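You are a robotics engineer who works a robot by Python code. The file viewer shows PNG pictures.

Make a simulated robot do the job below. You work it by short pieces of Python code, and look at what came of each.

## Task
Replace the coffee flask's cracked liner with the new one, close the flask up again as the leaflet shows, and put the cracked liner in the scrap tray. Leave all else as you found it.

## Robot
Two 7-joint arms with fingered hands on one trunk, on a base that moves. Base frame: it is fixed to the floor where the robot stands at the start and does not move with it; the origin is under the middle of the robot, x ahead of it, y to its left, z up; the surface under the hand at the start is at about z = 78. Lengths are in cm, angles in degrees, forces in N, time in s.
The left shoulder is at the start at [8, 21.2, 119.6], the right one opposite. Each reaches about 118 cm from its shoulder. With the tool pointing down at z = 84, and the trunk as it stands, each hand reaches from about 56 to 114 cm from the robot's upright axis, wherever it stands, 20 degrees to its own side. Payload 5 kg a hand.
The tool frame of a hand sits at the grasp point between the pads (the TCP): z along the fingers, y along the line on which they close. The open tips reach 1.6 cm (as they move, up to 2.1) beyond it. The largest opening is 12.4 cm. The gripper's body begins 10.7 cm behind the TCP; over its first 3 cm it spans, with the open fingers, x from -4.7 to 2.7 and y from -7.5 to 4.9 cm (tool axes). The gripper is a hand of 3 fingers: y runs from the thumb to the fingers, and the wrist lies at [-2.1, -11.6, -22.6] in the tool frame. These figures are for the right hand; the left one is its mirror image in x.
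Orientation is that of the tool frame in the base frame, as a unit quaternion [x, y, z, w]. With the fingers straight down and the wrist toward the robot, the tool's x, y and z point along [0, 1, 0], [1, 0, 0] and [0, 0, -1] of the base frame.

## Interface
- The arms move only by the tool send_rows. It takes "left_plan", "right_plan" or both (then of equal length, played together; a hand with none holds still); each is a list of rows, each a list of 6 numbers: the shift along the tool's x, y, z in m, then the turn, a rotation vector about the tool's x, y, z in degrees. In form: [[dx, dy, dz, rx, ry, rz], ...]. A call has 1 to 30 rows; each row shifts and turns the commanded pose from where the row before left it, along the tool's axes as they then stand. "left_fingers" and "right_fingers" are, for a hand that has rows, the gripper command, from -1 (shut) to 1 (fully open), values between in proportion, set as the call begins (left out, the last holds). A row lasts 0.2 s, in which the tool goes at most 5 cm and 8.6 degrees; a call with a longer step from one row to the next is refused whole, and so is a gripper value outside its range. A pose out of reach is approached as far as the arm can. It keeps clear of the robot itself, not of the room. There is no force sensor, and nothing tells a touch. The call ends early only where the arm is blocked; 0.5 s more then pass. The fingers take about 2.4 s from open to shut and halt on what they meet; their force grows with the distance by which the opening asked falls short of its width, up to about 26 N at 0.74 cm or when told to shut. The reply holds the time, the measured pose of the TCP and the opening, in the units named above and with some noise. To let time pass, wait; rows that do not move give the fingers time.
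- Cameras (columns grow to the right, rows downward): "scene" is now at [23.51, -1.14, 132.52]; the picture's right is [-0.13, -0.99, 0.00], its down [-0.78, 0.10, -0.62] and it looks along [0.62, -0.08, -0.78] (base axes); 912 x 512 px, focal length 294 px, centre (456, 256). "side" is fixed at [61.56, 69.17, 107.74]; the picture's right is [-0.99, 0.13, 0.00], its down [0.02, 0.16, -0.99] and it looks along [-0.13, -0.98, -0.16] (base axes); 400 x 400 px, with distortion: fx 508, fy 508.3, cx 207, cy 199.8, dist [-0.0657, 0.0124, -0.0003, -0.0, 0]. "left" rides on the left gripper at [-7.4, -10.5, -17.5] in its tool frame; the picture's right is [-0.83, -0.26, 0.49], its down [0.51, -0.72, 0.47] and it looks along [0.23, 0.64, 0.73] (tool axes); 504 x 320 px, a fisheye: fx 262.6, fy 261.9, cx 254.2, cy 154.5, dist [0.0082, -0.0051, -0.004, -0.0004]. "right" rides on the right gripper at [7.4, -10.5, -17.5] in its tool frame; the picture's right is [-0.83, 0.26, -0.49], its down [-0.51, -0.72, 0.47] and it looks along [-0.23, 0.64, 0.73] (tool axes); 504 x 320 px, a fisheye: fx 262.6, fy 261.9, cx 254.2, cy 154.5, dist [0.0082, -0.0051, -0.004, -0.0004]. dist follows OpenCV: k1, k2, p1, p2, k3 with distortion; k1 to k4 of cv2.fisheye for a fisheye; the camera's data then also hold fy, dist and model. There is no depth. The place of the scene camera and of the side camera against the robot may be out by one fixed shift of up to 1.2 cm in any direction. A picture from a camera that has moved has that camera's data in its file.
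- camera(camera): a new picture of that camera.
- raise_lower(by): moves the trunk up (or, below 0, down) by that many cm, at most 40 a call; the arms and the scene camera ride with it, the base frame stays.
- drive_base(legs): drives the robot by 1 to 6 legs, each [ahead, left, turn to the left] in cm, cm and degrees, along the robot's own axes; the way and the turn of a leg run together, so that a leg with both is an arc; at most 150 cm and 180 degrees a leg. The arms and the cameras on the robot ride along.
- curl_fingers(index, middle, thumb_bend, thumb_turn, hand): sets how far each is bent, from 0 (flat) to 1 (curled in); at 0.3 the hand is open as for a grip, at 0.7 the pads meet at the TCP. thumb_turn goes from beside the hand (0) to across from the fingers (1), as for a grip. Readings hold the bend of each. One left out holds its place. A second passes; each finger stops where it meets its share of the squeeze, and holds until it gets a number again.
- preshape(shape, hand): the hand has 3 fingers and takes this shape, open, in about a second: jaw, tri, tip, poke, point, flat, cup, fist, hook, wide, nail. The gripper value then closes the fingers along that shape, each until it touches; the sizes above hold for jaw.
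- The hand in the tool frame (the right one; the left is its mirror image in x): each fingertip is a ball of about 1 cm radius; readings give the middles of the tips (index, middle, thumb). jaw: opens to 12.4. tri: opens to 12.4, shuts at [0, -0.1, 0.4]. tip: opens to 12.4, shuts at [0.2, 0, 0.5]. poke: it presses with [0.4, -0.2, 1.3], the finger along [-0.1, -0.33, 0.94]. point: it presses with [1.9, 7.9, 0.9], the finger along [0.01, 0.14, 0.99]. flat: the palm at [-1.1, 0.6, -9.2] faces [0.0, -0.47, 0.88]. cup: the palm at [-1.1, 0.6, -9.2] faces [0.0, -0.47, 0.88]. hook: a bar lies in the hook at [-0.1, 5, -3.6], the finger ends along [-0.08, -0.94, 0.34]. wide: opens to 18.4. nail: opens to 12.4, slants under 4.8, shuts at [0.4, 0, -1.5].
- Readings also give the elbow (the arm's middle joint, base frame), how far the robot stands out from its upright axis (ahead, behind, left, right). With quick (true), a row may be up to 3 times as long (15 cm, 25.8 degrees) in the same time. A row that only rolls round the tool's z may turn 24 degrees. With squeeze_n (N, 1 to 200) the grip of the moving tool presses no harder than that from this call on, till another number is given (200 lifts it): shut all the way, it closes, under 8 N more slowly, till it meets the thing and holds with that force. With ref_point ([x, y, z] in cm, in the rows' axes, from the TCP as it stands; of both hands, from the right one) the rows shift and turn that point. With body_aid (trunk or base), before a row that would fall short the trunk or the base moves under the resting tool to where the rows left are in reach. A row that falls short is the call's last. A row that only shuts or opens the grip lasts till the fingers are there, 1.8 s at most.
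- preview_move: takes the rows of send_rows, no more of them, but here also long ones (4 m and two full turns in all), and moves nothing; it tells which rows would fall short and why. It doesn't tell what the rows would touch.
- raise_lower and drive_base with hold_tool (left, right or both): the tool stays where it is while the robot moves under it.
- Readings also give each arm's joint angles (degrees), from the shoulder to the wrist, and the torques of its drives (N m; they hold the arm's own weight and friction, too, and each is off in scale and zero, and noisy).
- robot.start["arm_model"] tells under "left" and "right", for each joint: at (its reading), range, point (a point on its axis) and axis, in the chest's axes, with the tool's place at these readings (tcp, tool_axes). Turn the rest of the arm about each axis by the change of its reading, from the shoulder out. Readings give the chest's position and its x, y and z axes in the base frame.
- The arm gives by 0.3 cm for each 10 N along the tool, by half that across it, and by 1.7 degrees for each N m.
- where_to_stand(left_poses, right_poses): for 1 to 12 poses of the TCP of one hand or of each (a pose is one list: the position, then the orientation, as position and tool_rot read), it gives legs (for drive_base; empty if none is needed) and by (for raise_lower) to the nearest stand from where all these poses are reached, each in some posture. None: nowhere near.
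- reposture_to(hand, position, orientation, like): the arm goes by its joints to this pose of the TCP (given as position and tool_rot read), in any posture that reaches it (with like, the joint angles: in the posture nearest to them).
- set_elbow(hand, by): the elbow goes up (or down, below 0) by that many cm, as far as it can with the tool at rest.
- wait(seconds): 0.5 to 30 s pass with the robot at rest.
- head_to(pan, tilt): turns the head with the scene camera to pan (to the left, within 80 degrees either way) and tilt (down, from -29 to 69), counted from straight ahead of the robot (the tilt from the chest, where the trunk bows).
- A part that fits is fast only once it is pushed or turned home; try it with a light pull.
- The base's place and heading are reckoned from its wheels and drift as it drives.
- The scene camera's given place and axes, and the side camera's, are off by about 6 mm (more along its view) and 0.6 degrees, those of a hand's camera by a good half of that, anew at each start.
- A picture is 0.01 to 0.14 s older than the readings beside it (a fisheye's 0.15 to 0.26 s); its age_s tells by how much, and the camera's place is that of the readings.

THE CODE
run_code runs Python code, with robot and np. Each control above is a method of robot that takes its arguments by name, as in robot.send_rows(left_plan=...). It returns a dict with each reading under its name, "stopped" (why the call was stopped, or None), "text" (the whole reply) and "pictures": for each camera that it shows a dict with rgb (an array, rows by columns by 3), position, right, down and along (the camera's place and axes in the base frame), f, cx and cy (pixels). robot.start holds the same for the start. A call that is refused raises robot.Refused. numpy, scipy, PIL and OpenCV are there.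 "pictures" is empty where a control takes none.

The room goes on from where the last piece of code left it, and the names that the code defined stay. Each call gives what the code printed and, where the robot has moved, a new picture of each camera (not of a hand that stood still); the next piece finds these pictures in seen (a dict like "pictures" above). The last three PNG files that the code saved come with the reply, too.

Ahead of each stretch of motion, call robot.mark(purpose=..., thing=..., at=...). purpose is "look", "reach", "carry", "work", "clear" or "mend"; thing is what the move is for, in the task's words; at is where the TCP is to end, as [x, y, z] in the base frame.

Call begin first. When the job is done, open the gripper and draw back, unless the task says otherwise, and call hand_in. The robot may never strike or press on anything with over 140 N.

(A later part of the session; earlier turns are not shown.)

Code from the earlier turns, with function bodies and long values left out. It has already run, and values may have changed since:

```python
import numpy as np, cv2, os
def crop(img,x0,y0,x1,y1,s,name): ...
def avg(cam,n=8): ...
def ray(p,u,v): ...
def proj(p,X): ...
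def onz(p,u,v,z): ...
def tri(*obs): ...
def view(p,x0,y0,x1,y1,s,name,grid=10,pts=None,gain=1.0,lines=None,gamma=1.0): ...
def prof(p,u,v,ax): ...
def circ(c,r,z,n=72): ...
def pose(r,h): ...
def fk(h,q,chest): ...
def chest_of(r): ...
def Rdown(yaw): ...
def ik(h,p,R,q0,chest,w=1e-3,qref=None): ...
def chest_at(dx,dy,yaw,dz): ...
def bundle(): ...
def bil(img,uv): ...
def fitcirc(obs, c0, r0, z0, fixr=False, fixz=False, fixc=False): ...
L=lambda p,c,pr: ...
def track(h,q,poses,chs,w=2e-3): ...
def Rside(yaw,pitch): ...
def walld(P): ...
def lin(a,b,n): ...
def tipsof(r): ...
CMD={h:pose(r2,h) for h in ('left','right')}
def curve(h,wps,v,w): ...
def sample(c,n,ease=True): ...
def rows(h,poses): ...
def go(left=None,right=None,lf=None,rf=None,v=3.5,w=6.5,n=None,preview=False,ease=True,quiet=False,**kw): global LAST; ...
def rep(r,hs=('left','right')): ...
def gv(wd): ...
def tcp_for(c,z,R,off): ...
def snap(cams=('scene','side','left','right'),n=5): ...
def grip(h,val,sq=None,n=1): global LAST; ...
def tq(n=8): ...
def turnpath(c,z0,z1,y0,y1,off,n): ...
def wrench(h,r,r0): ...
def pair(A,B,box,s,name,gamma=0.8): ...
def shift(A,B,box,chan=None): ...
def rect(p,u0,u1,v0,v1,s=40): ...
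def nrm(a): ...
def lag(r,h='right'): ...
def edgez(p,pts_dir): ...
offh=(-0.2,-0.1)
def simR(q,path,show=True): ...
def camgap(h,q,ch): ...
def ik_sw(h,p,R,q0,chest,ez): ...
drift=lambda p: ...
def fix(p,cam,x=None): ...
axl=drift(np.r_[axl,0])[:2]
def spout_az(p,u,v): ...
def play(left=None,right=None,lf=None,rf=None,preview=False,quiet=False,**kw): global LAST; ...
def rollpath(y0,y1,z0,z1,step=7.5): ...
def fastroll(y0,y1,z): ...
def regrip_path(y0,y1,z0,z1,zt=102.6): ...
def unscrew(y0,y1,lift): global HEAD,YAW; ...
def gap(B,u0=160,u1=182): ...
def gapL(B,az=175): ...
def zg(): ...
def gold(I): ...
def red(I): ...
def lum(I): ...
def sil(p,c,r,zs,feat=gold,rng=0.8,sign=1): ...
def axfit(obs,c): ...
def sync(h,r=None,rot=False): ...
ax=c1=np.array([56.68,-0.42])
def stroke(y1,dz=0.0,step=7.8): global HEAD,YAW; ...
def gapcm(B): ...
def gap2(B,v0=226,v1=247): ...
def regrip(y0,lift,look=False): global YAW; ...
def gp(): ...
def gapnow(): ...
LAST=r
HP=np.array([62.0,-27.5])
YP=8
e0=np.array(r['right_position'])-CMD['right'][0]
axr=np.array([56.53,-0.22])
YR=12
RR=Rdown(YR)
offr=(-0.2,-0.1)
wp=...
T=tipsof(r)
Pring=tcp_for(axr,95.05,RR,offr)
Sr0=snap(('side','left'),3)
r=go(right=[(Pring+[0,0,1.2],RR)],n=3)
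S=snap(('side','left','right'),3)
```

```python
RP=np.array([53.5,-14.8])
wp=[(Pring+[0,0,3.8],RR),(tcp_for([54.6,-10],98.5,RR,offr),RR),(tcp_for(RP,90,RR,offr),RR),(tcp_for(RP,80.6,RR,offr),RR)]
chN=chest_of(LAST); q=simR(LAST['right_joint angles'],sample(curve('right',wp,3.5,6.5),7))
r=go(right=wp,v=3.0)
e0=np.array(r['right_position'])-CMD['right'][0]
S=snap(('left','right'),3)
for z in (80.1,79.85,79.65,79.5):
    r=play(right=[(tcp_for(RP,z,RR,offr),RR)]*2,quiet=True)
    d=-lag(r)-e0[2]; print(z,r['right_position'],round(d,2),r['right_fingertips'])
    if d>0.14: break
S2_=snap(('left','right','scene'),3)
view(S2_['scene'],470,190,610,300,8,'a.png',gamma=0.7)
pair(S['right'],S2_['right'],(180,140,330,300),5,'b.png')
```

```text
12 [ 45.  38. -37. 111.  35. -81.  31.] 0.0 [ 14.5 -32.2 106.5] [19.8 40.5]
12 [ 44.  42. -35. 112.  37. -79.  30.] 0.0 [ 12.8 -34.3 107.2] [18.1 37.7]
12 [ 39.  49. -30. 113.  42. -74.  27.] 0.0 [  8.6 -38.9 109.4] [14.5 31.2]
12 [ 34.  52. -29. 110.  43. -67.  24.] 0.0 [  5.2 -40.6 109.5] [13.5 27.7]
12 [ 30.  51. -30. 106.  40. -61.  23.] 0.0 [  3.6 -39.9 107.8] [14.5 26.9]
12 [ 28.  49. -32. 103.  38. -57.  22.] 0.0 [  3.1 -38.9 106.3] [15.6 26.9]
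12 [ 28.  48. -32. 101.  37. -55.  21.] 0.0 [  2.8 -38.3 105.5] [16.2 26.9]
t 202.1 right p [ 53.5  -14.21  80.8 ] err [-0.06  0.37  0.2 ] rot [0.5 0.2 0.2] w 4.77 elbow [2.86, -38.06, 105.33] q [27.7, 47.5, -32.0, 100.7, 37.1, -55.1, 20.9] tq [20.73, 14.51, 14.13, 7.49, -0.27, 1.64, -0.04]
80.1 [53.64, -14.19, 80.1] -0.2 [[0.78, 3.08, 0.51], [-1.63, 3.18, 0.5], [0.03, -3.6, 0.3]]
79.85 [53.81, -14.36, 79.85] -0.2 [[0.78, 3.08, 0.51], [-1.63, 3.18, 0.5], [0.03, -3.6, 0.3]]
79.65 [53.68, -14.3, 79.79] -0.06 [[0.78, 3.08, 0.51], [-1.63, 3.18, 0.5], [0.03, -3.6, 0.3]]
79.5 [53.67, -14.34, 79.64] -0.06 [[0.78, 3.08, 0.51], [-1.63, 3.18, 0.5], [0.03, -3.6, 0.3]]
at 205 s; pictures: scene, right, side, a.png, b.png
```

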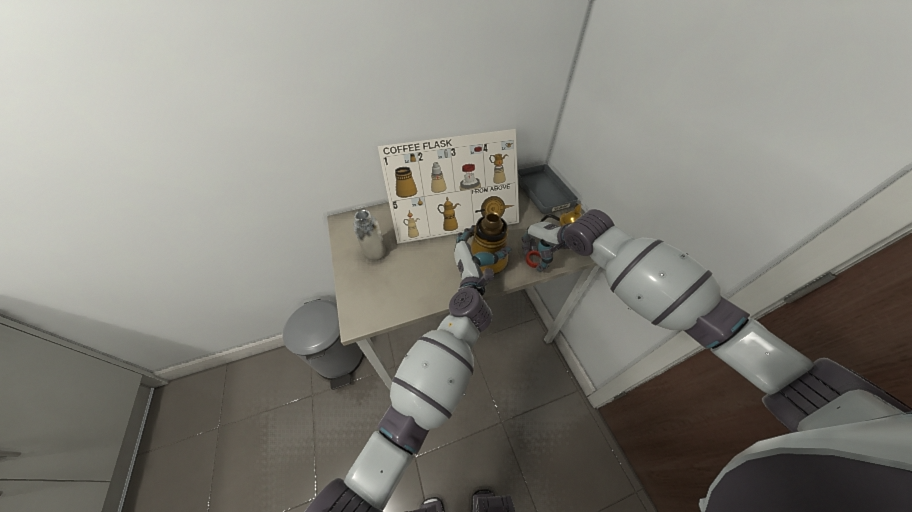

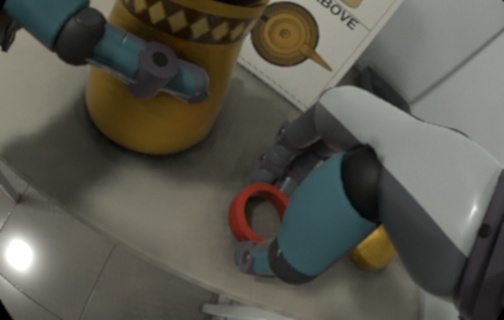

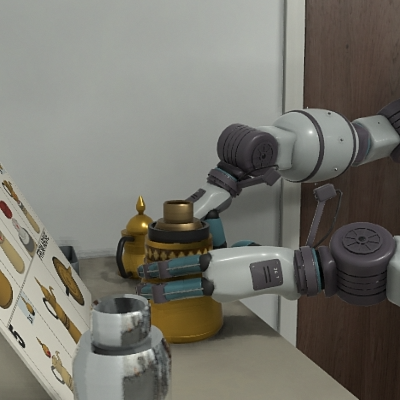

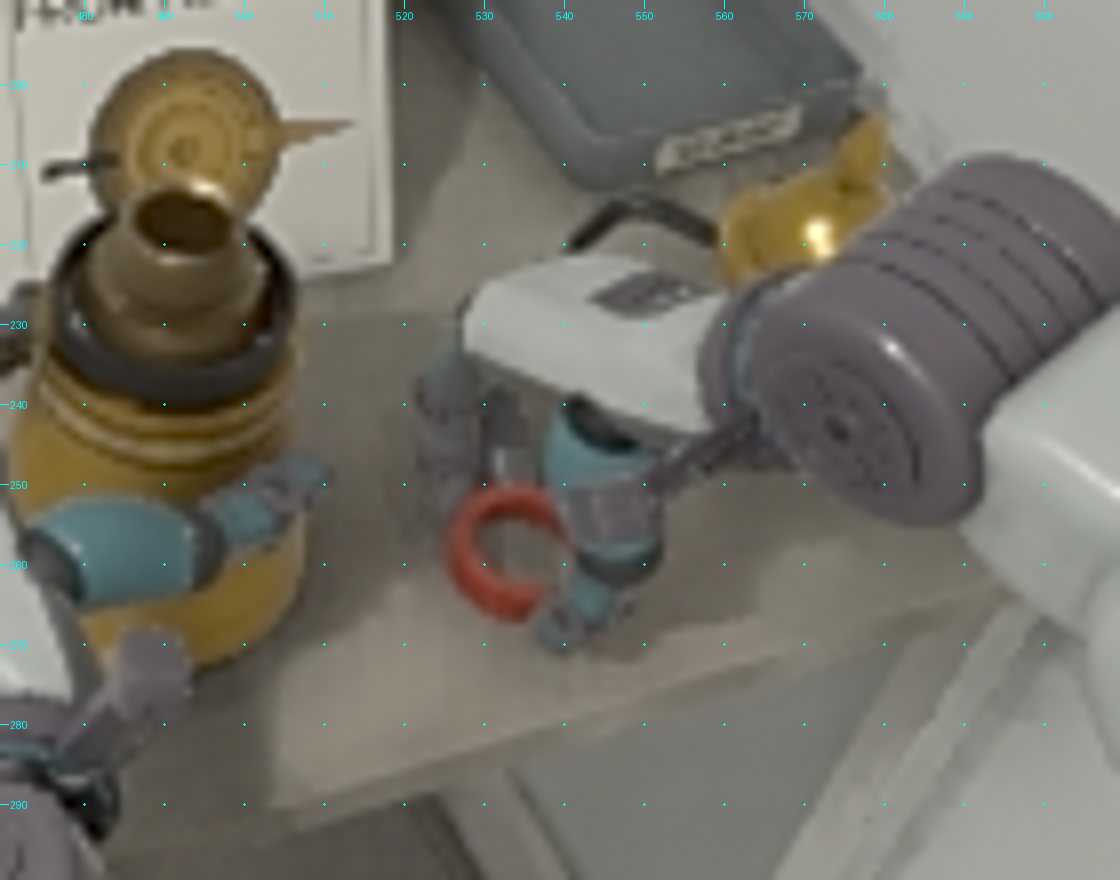

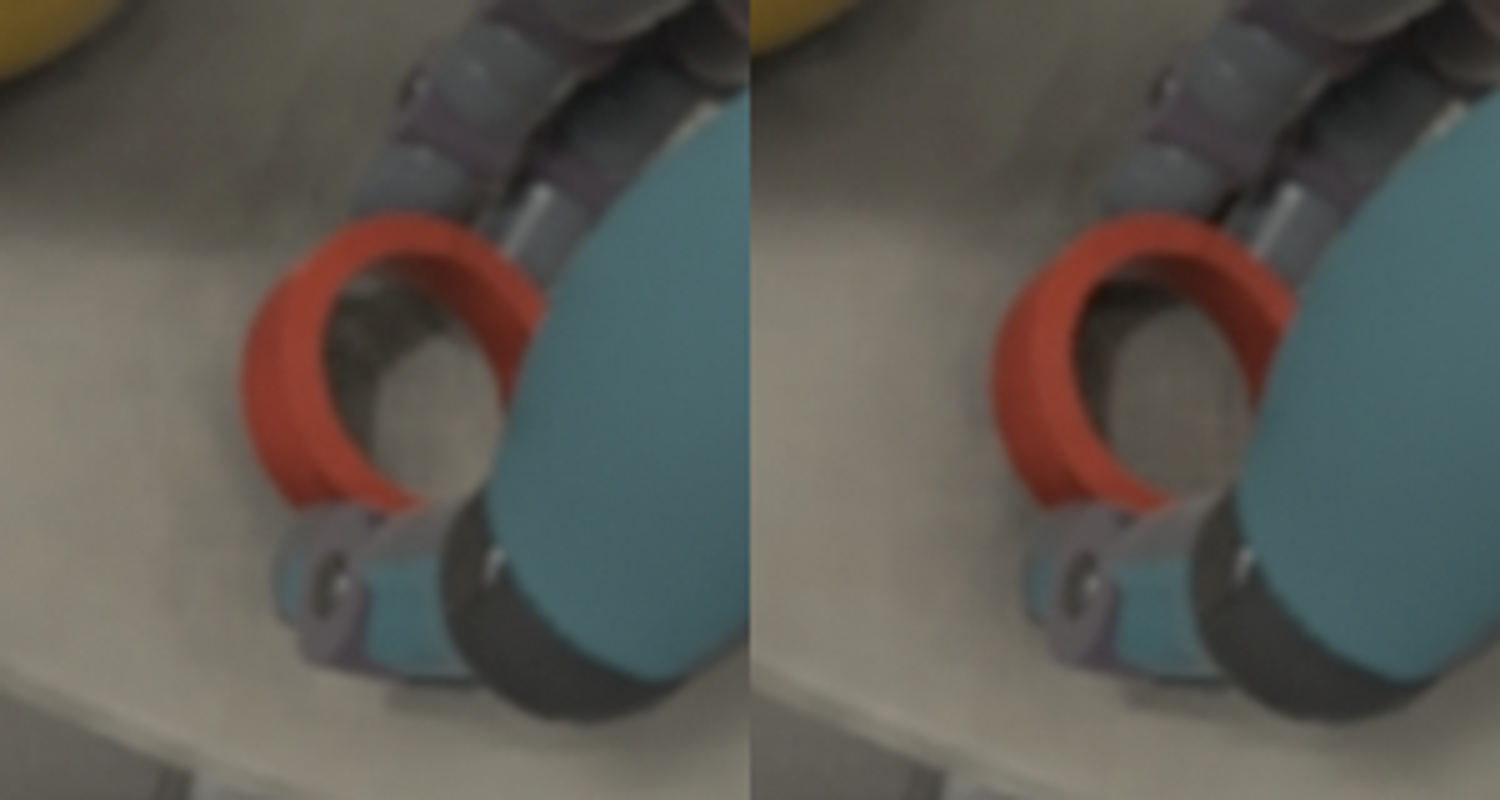

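```python
import inspect
S=snap(['scene','side','left','right'],3)
from PIL import Image
view(S['scene'],250,60,760,420,2,'a.png',grid=0)
view(S['side'],0,0,400,400,2.5,'b.png',grid=0)
im=np.concatenate([S['left']['rgb'],S['right']['rgb']],0); view(im,0,0,504,640,2,'c.png',grid=0)
```

```text
at 205 s; pictures: a.png, b.png, c.png
```

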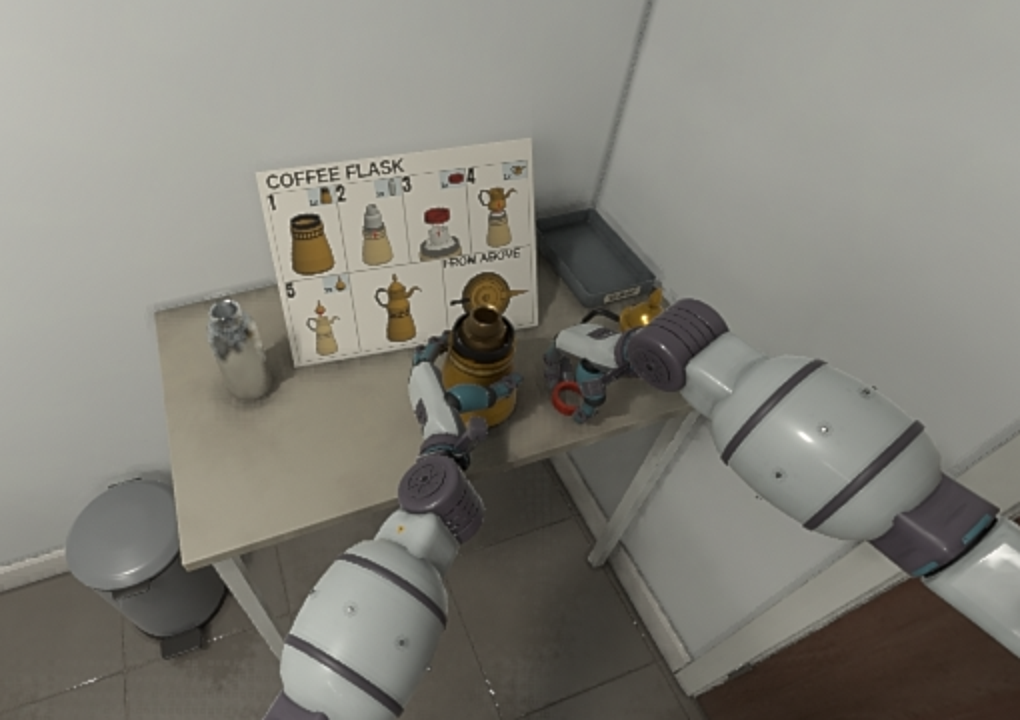

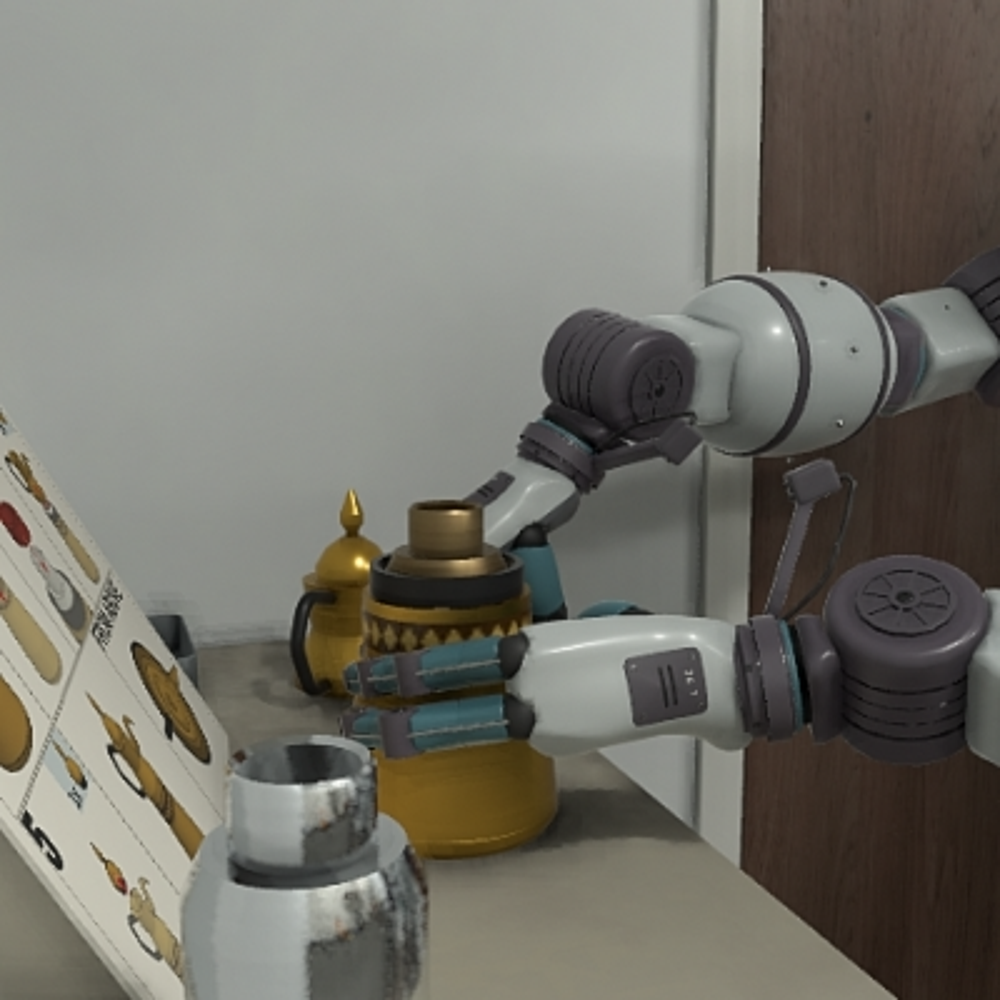

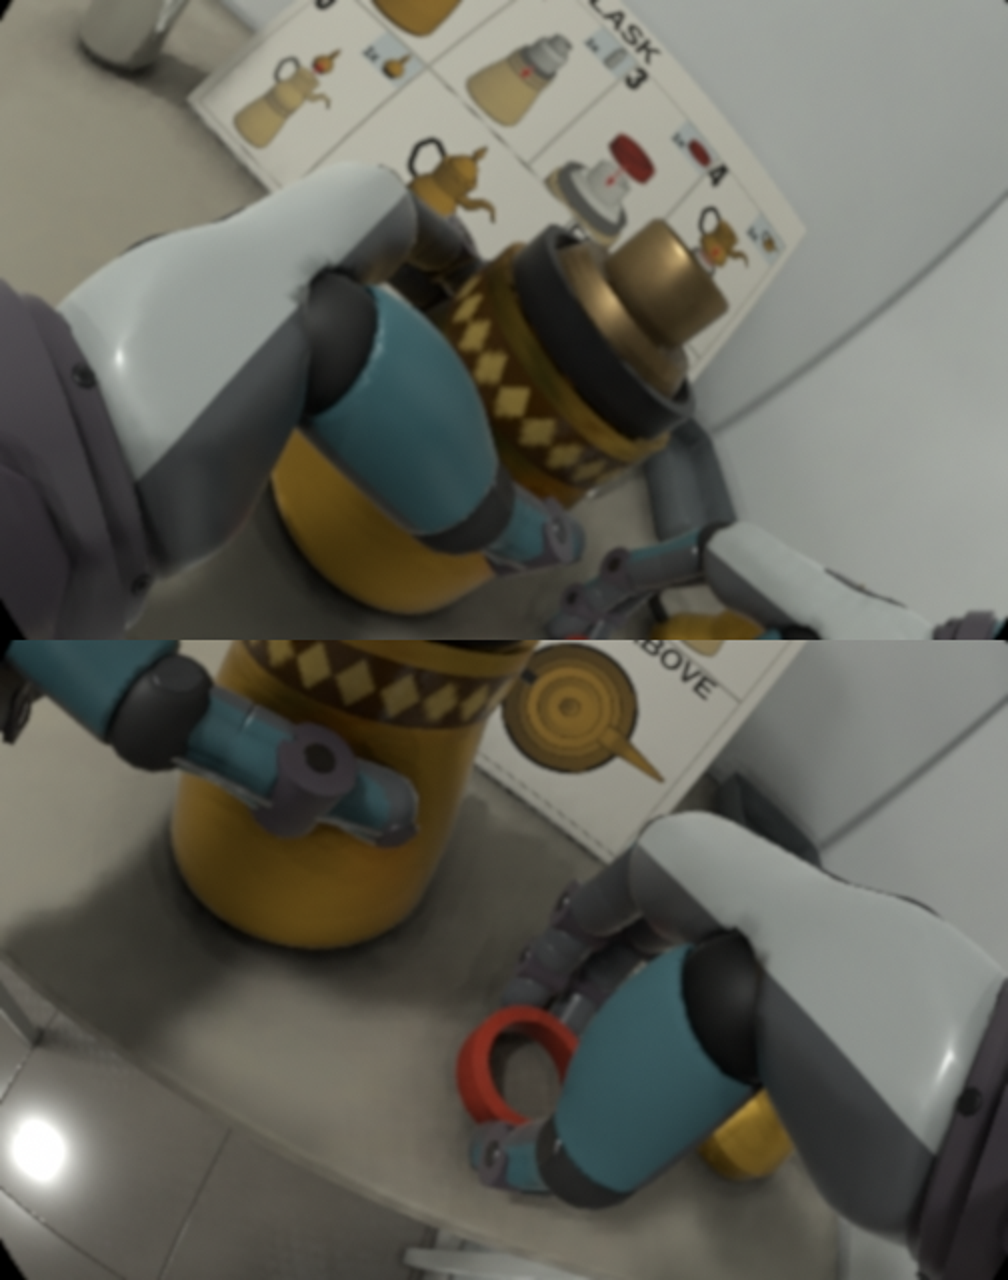

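```python
Sring=snap(n=5)
print(axr,ax,c1,RP,HP,axl)
for c in ('side','left','scene'):
    p=Sring[c]; q=proj(p,np.array([[*axr,94.]]))[0]; hw={'side':50,'left':70,'scene':30}[c]
    view(p,int(q[0]-hw),int(q[1]-hw),int(q[0]+hw),int(q[1]+hw),450/hw,c+'.png',grid=10,lines=L(p,axr,[(2.05,96.2),(2.05,93.7),(4.22,93.0)]),gamma=0.7)
```

```text
[56.53 -0.22] [56.68 -0.42] [56.68 -0.42] [ 53.5 -14.8] [ 62.  -27.5] [63.47413643 34.76082211]
at 205 s; pictures: side.png, left.png, scene.png
```

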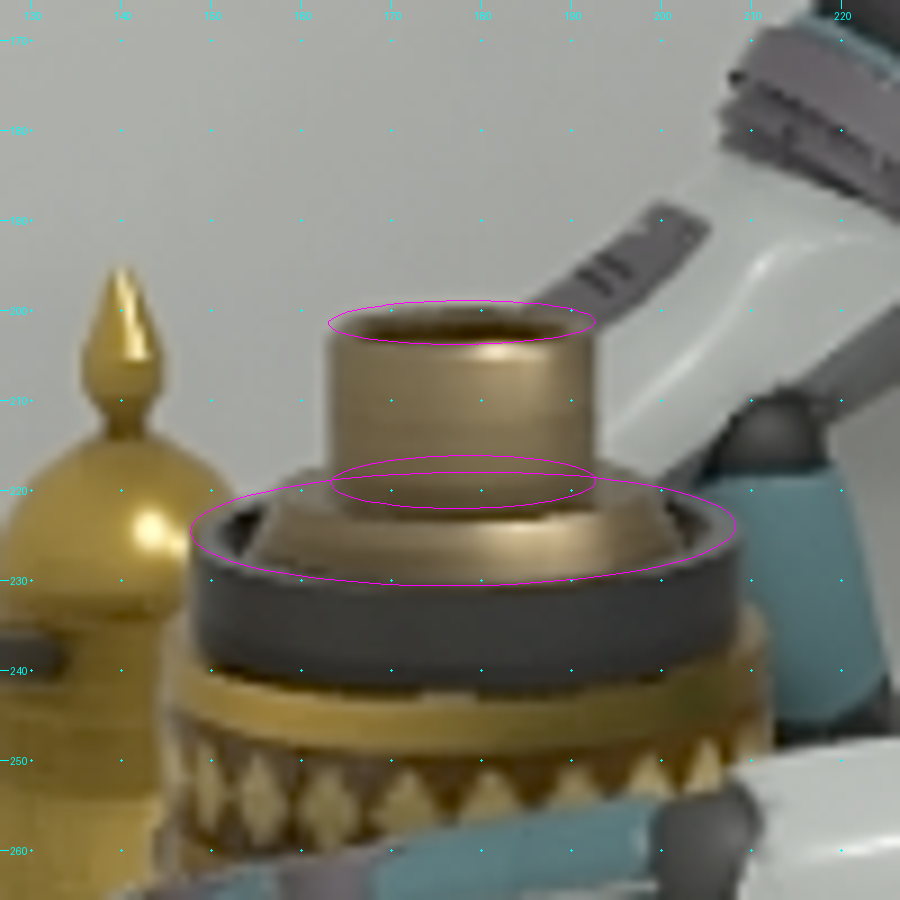

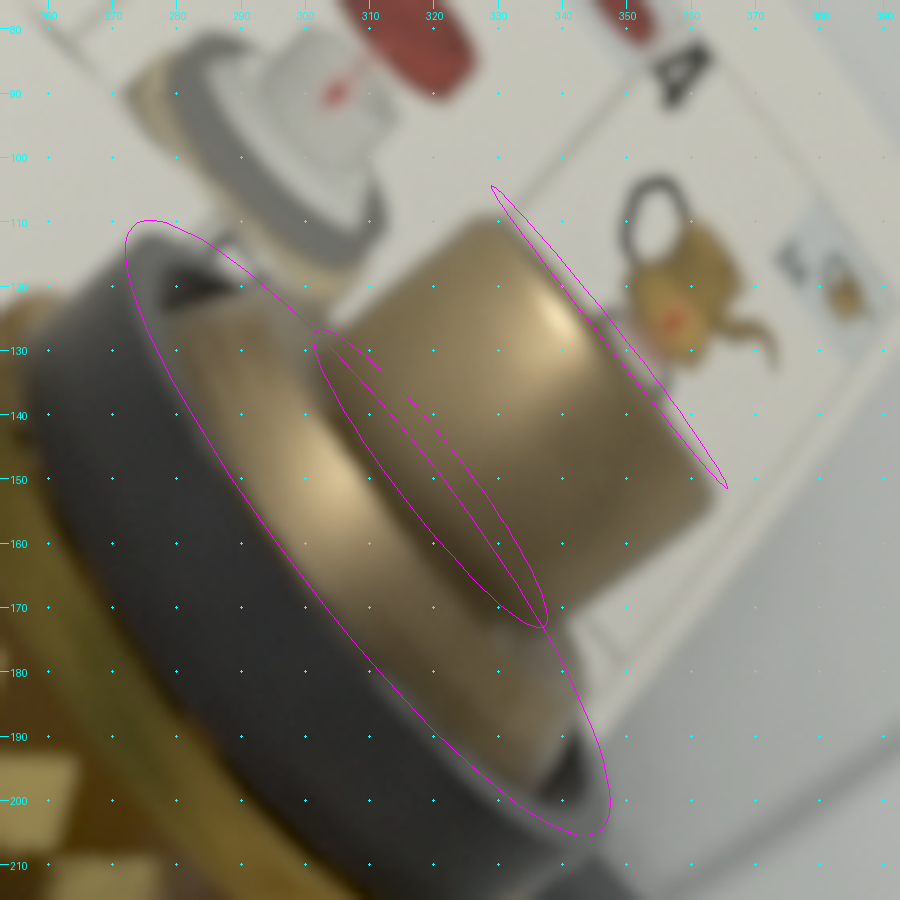

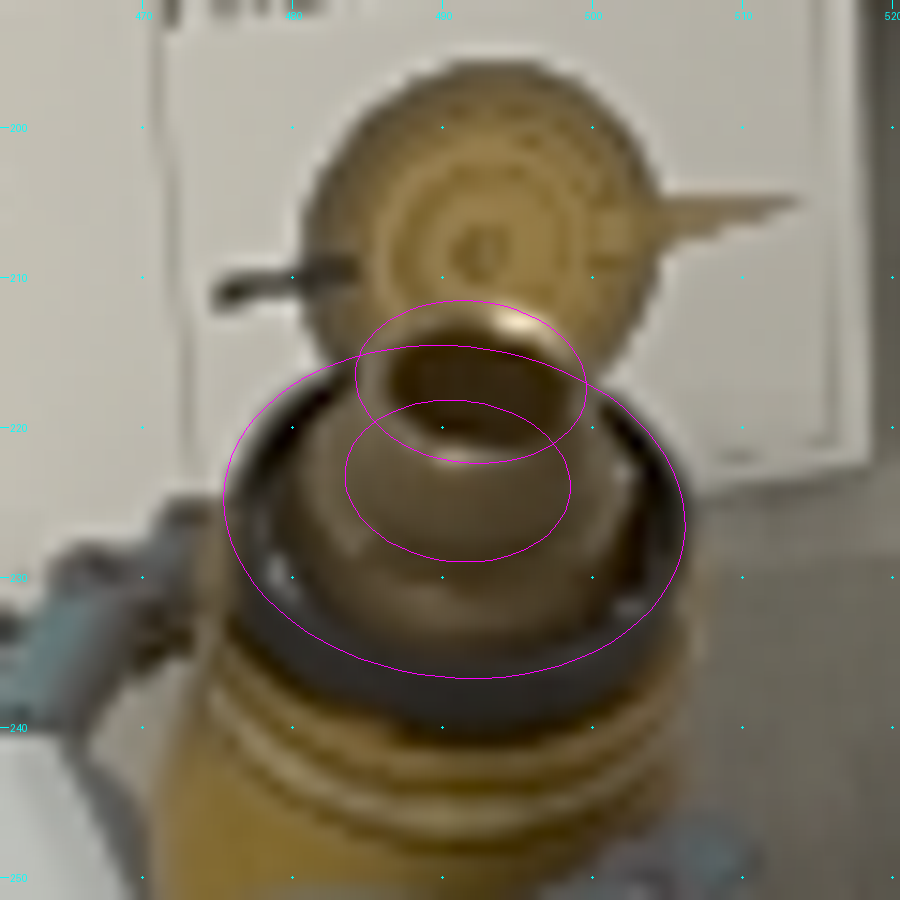

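```python
axo=np.array([56.51,-0.27]); offl=(-0.35,-0.1)
Pring=pose(LAST,'right')
robot.mark(purpose='clear',thing='red ring',at=[53.7,-14.3,88])
r=grip('right',gv(7.6),n=1)
if r['right_width']<7.2: r=grip('right',gv(7.6),n=1)
Pring_open=pose(r,'right')
S1=snap(['right'],3)
print(shift(Sring['right'],S1['right'],(226,180,262,235)))
pair(Sring['right'],S1['right'],(190,150,330,290),3.5,'a.png')
p0=CMD['right'][0]
G=tcp_for(axo,95.45,RR,offl)
W=[(p0+[0,0,5],RR),(p0+[0.3,1.5,14],RR),(G+[-0.8,-5,4.3],RR),(G+[0,0,3.8],RR)]
PS=go(right=W,preview=True)
chN=chest_of(LAST); q=np.array(LAST['right_joint angles'])
q=simR(q,PS['right'][::2]+[(G,RR)])
```

```text
t 206.3 right p [ 53.67 -14.33  79.61] err [0.11 0.25 0.11] rot [0.2 0.1 0.2] w 7.81 elbow [2.96, -37.86, 104.85] q [27.4, 46.9, -32.2, 99.5, 36.5, -54.1, 20.6] tq [19.34, 13.14, 13.12, 6.76, 0.04, 1.17, -0.05]
[[0.91, 4.77, 0.53], [-1.45, 5.41, 0.45], [0.02, -4.88, 0.35]] [0.46, 0.42, 0.46, 0.99]
[-2.5   1.42]
11 every row is in reach
right fingertips at the last pose, as now bent (base frame): [[61.1, 2.2, 98.8], [62.2, -0.1, 98.9], [51.9, -0.8, 99.1]]
12 [ 27.  48. -32. 101.  37. -55.  21.] 0.0 [  2.8 -38.2 105.4] [16.3 26.9]
12 [ 30.  50. -30. 105.  39. -60.  22.] 0.0 [  3.5 -39.6 107.3] [14.9 27. ]
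12 [ 33.  51. -29. 110.  42. -67.  24.] 0.0 [  5.2 -40.1 108.9] [14.  28.1]
12 [ 39.  48. -31. 112.  41. -74.  27.] 0.0 [  8.7 -38.4 108.9] [14.9 31.6]
12 [ 44.  42. -34. 112.  38. -80.  30.] 0.0 [ 12.9 -34.6 107.6] [17.8 37.3]
12 [ 45.  38. -36. 112.  35. -81.  31.] 0.0 [ 14.6 -32.1 106.5] [19.9 40.6]
12 [ 43.  38. -37. 110.  33. -78.  31.] 0.0 [ 13.3 -31.9 105.4] [20.3 40.6]
at 206 s; pictures: scene, right, side, a.png
```

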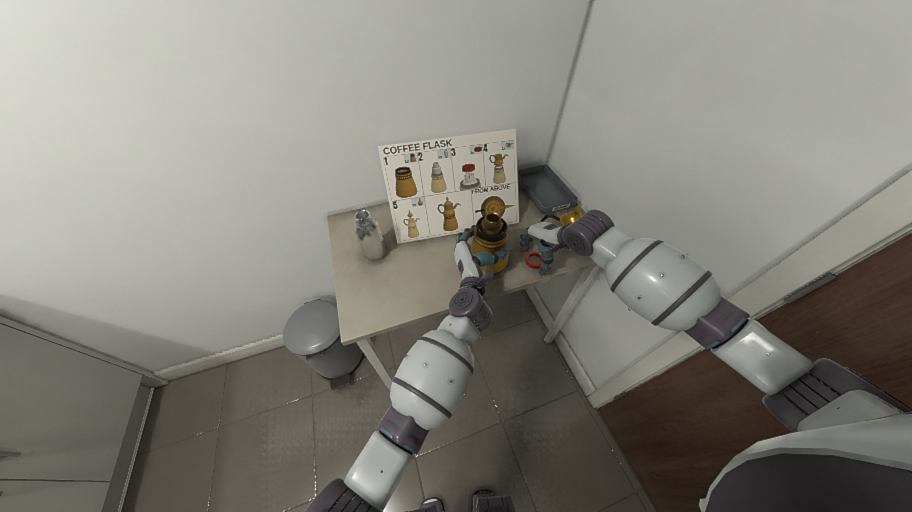

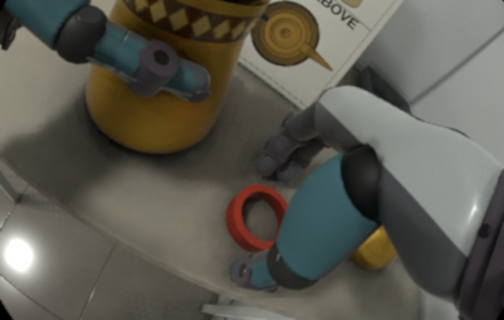

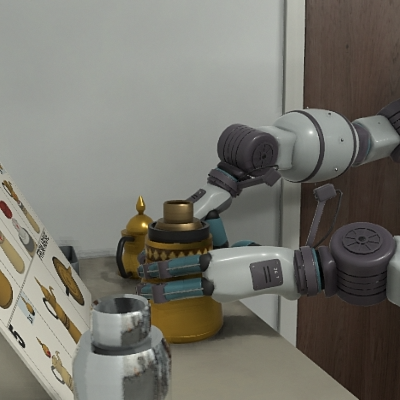

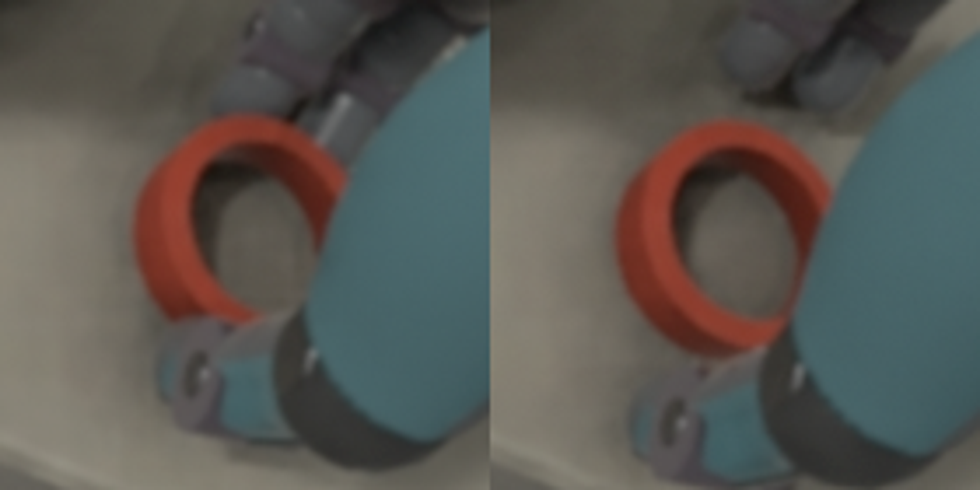

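```python
Sring_open=S1
sync('right')
p0=CMD['right'][0]
robot.mark(purpose='reach',thing='cracked liner',at=G.round(1).tolist())
W=[(p0+[0,0,5],RR),(p0+[0.3,1.5,14],RR),(G+[-0.8,-5,4.3],RR),(G+[0,-0.3,3.3],RR),(G,RR)]
r=go(right=W,v=3.0)
S=snap(['side','left','right'],3)
for c in ('side','left','right'):
    p=S[c]; q=proj(p,np.array([[*axo,95.]]))[0]; hw={'side':55,'left':85,'right':70}[c]
    view(p,int(q[0]-hw),max(0,int(q[1]-hw)),int(q[0]+hw),int(q[1]+hw),400/hw,c+'.png',grid=10,lines=L(p,axo,[(2.05,96.15),(2.05,93.7)]),gamma=0.7)
print(tipsof(r) if 0 else r['right_fingertips'])
```

```text
t 209.4 right p [56.71  0.19 95.24] err [ 0.17  0.1  -0.21] rot [0.2 0.3 0.2] w 7.47 elbow [13.0, -31.91, 105.44] q [42.7, 38.0, -37.1, 109.4, 33.0, -77.4, 30.5] tq [25.86, 6.62, 12.8, 7.43, -0.55, 1.46, -0.23]
[[0.91, 4.77, 0.53], [-1.64, 4.76, 0.45], [0.02, -4.88, 0.35]]
at 209 s; pictures: scene, right, side, side.png, left.png, right.png
```

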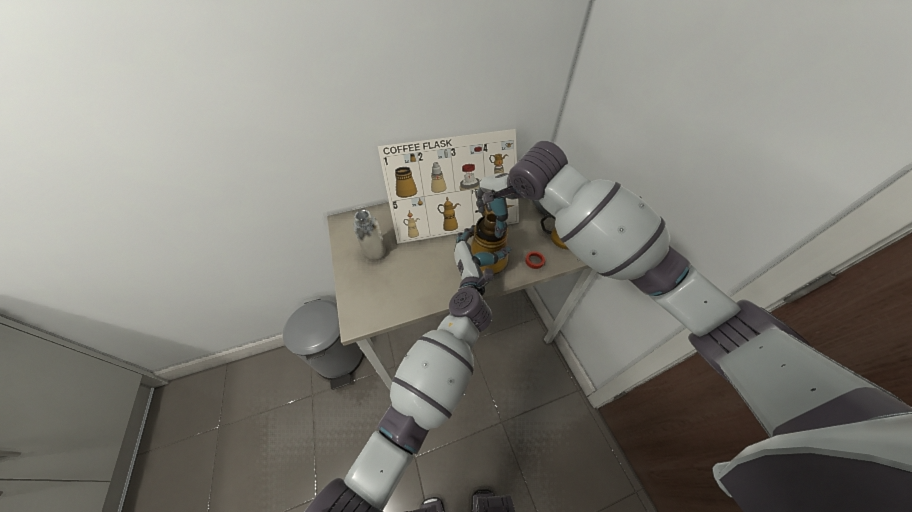

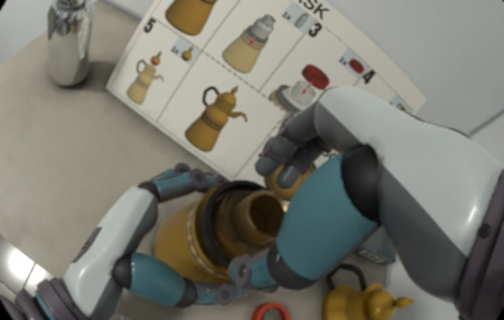

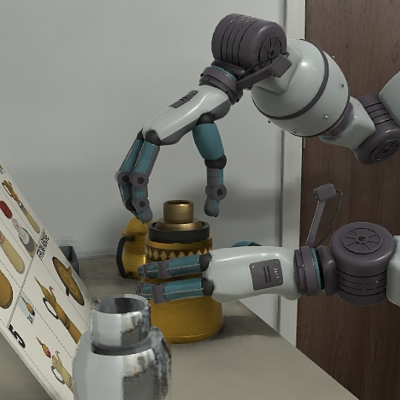

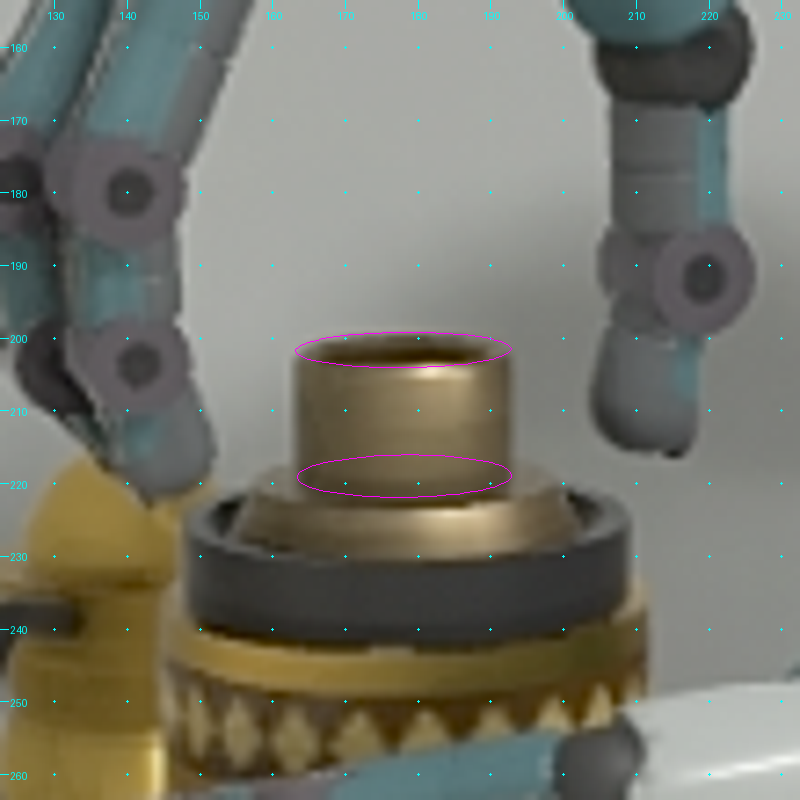

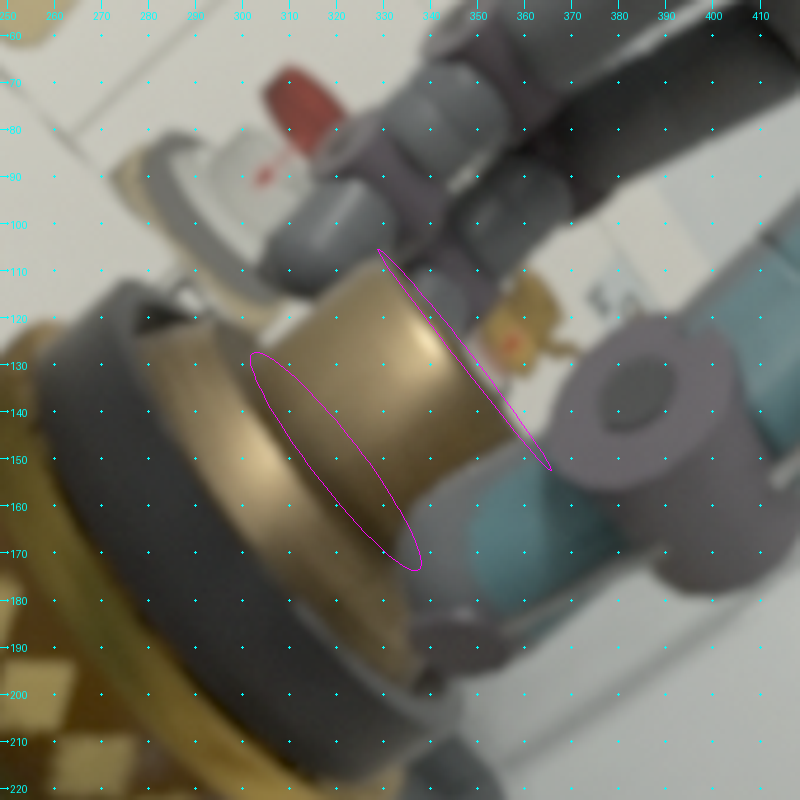

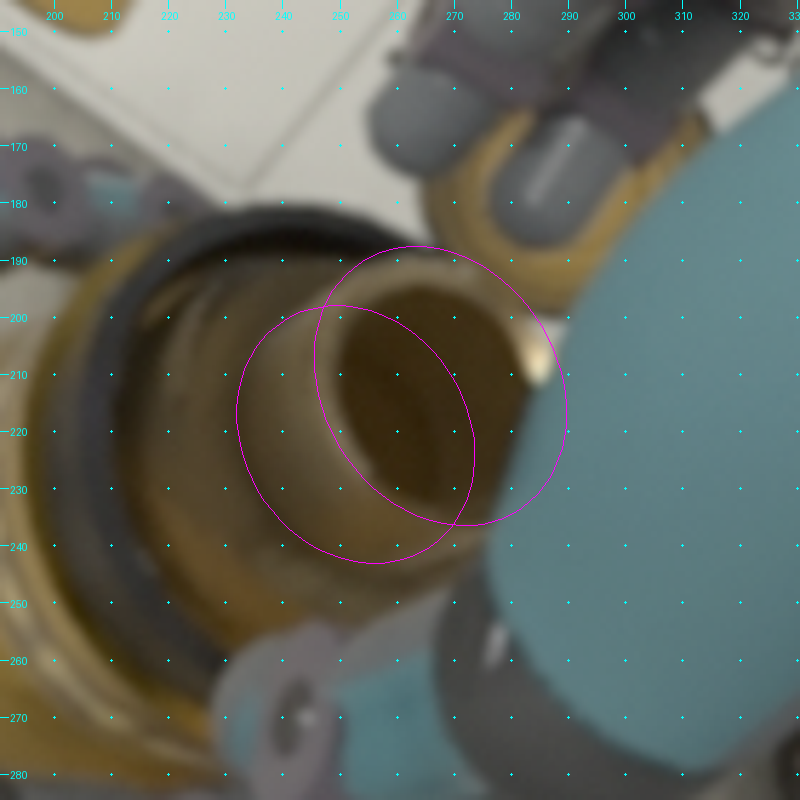

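```python
sync('right')
r=play(right=[(G,RR)]*3,rf=-1,squeeze_n=18)
if r['right_width']>3.9: r=play(right=[(G,RR)]*2)
print(r['right_fingertips'])
SA=snap(['side','left','right'],3)
robot.mark(purpose='work',thing='cracked liner',at=(G+[0,0,1.2]).round(1).tolist())
r=play(right=[(G+[0,0,d],RR) for d in (0.2,0.5,0.85,1.2)])
rep(r,['left'])
SB=snap(['side','left','right'],3)
pair(SA['side'],SB['side'],(130,160,230,350),5,'a.png')
pair(SA['left'],SB['left'],(240,70,400,230),3,'b.png')
```

```text
t 210.5 right p [ 5.643e+01 -8.000e-02  9.554e+01] err [-0.11 -0.17  0.09] rot [0.2 0.1 0.2] w 5.13 elbow [13.19, -32.13, 105.43] q [42.7, 38.1, -36.9, 109.7, 33.1, -77.6, 30.6] tq [27.41, 6.88, 12.6, 7.3, -0.4, 1.22, -0.08]
t 211.7 right p [ 5.644e+01 -7.000e-02  9.551e+01] err [-0.1  -0.16  0.06] rot [0.2 0.1 0.2] w 3.44 elbow [13.19, -32.13, 105.43] q [42.7, 38.1, -36.9, 109.7, 33.1, -77.5, 30.6] tq [25.99, 7.32, 14.71, 7.37, -0.4, 1.35, -0.13]
[[0.89, 2.61, 0.47], [-1.55, 2.49, 0.52], [-0.01, -2.77, 0.3]]
t 213.0 right p [ 5.646e+01 -5.000e-02  9.693e+01] err [-0.08 -0.14  0.28] rot [0.2 0.1 0.2] w 3.31 elbow [13.57, -32.09, 105.9] q [43.4, 38.3, -36.6, 110.5, 33.7, -78.8, 30.7] tq [26.54, 6.49, 12.9, 6.98, -0.32, 1.45, -0.1]
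t 213.0 left p [56.83 -0.78 86.54] err [-0.07 -0.09  0.24] rot [-0.   0.   0.1] w 9.3 elbow [-2.3, 35.24, 89.48] q [16.4, -0.9, -36.5, 88.6, -57.2, -27.6, 144.0] tq [19.89, -11.71, 1.05, 17.22, -0.54, 0.25, -0.05]
at 213 s; pictures: scene, right, side, a.png, b.png
```

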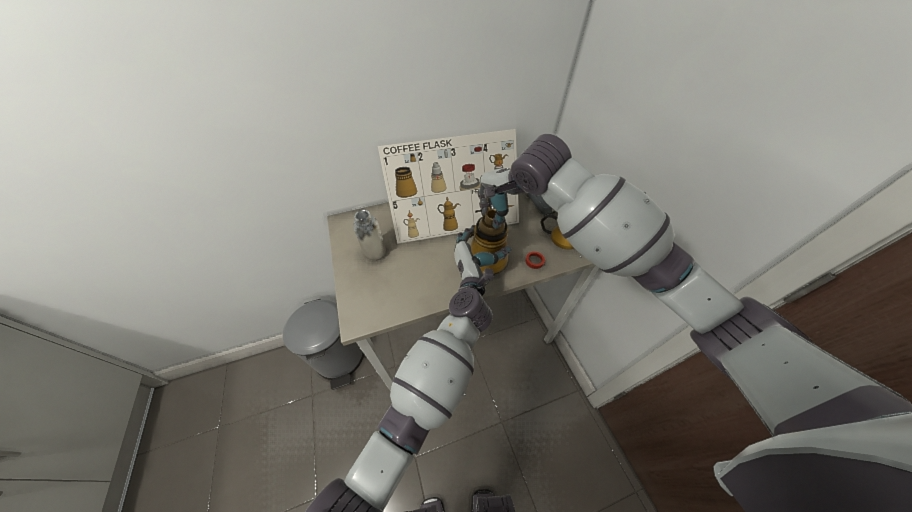

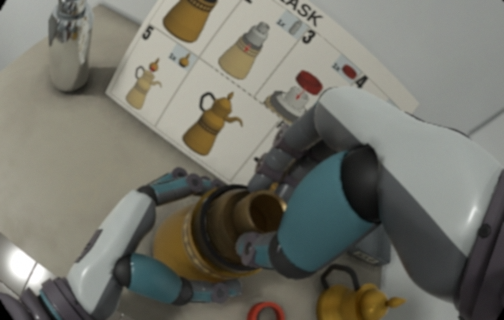

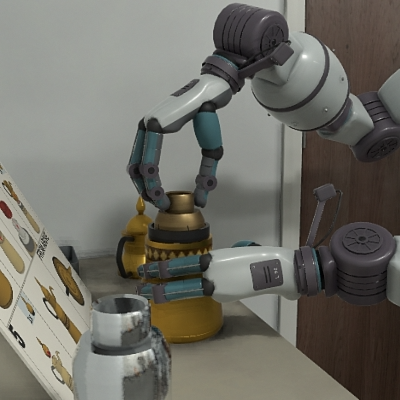

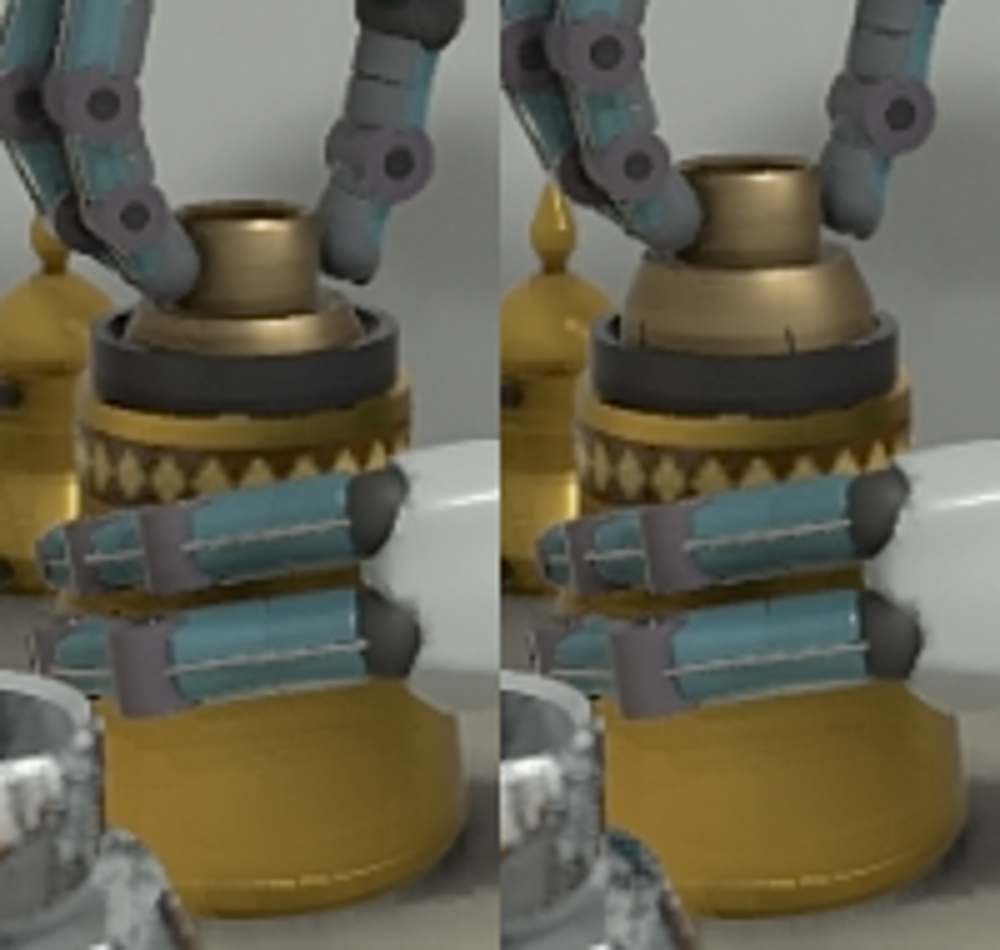

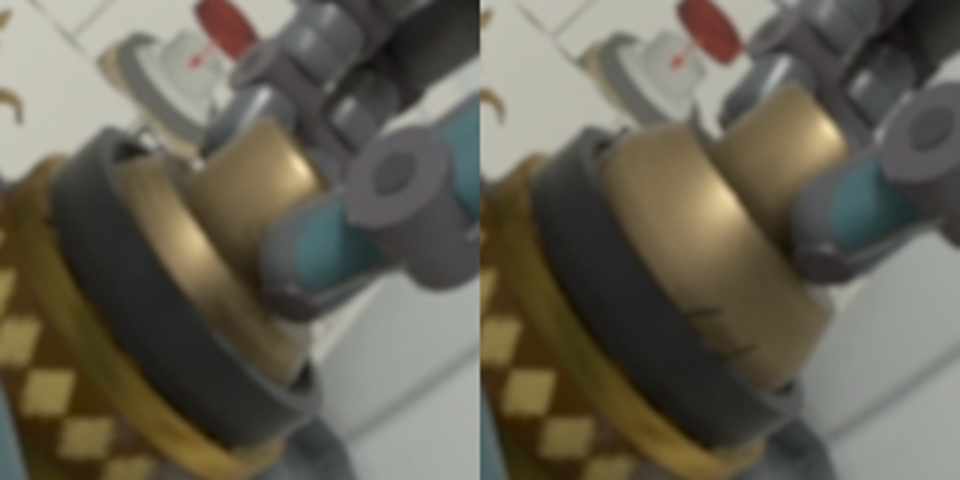

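```python
TP=np.array([80.5,-28.5])
p=Sring['scene']
rim=np.array([[73,-23.4,82],[75.5,-36,82],[97,-32,82],[94.5,-19,82],[73,-23.4,82]])
view(p,505,150,605,250,9,'a.png',grid=10,lines=L(p,TP,[(3.55,78.4),(3.55,82)])+[proj(p,rim)],gamma=0.6)
print(walld(np.array([[*TP,90],[75.5,-36,82],[97,-32,82]])))
RT=Rdown(0)
T1=tcp_for(TP,94.3,RT,offl)
chN=chest_of(LAST); q=np.array(LAST['right_joint angles'])
W=[(G+[0,0,15],RR),(G+[2.5,-3.5,17.5],RR),(T1+[-4,4.5,12],RT),(T1+[0,0,7],RT),(T1,RT)]
PS=go(right=W,preview=True)
q=simR(q,PS['right'][::2])
```

```text
[9.9057 3.5882 3.0967]
20 every row is in reach
right fingertips at the last pose, as now bent (base frame): [[82.9, -27.3, 93.8], [82.9, -29.8, 93.8], [77.5, -28.3, 94.0]]
12 [ 45.  38. -36. 111.  34. -80.  31.] 0.0 [ 14.2 -32.  106.2] [20.1 40.6]
12 [ 49.  38. -35. 113.  38. -87.  31.] 0.0 [ 16.8 -32.1 108.5] [19.5 40.6]
12 [ 54.  38. -34. 114.  41. -92.  32.] 0.0 [ 19.  -31.8 110.6] [19.2 40.6]
12 [ 57.  39. -31. 109.  45. -90.  26.] 0.0 [ 19.6 -33.1 112.7] [17.9 35.3]
9 [ 58.  40. -30. 101.  45. -87.  22.] 0.0 [ 19.7 -33.8 113.6] [17.2 30. ]
5 [ 59.  40. -30.  92.  44. -83.  20.] 0.0 [ 20.4 -33.6 114.4] [17.2 24.9]
1 [ 61.  39. -30.  82.  42. -78.  16.] 0.0 [ 21.7 -32.8 115.1] [17.7 19.9]
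0 [ 64.  37. -30.  70.  43. -73.  10.] 0.0 [ 23.4 -31.6 116.1] [18.6 14.9]
0 [ 67.  34. -31.  57.  44. -66.   3.] 0.0 [ 25.3 -29.6 116.8] [20.1 10.5]
0 [ 64.  33. -31.  53.  43. -61.   1.] 0.0 [ 24.9 -28.7 115. ] [21.1 10.5]
at 213 s; pictures: scene, side, a.png
```

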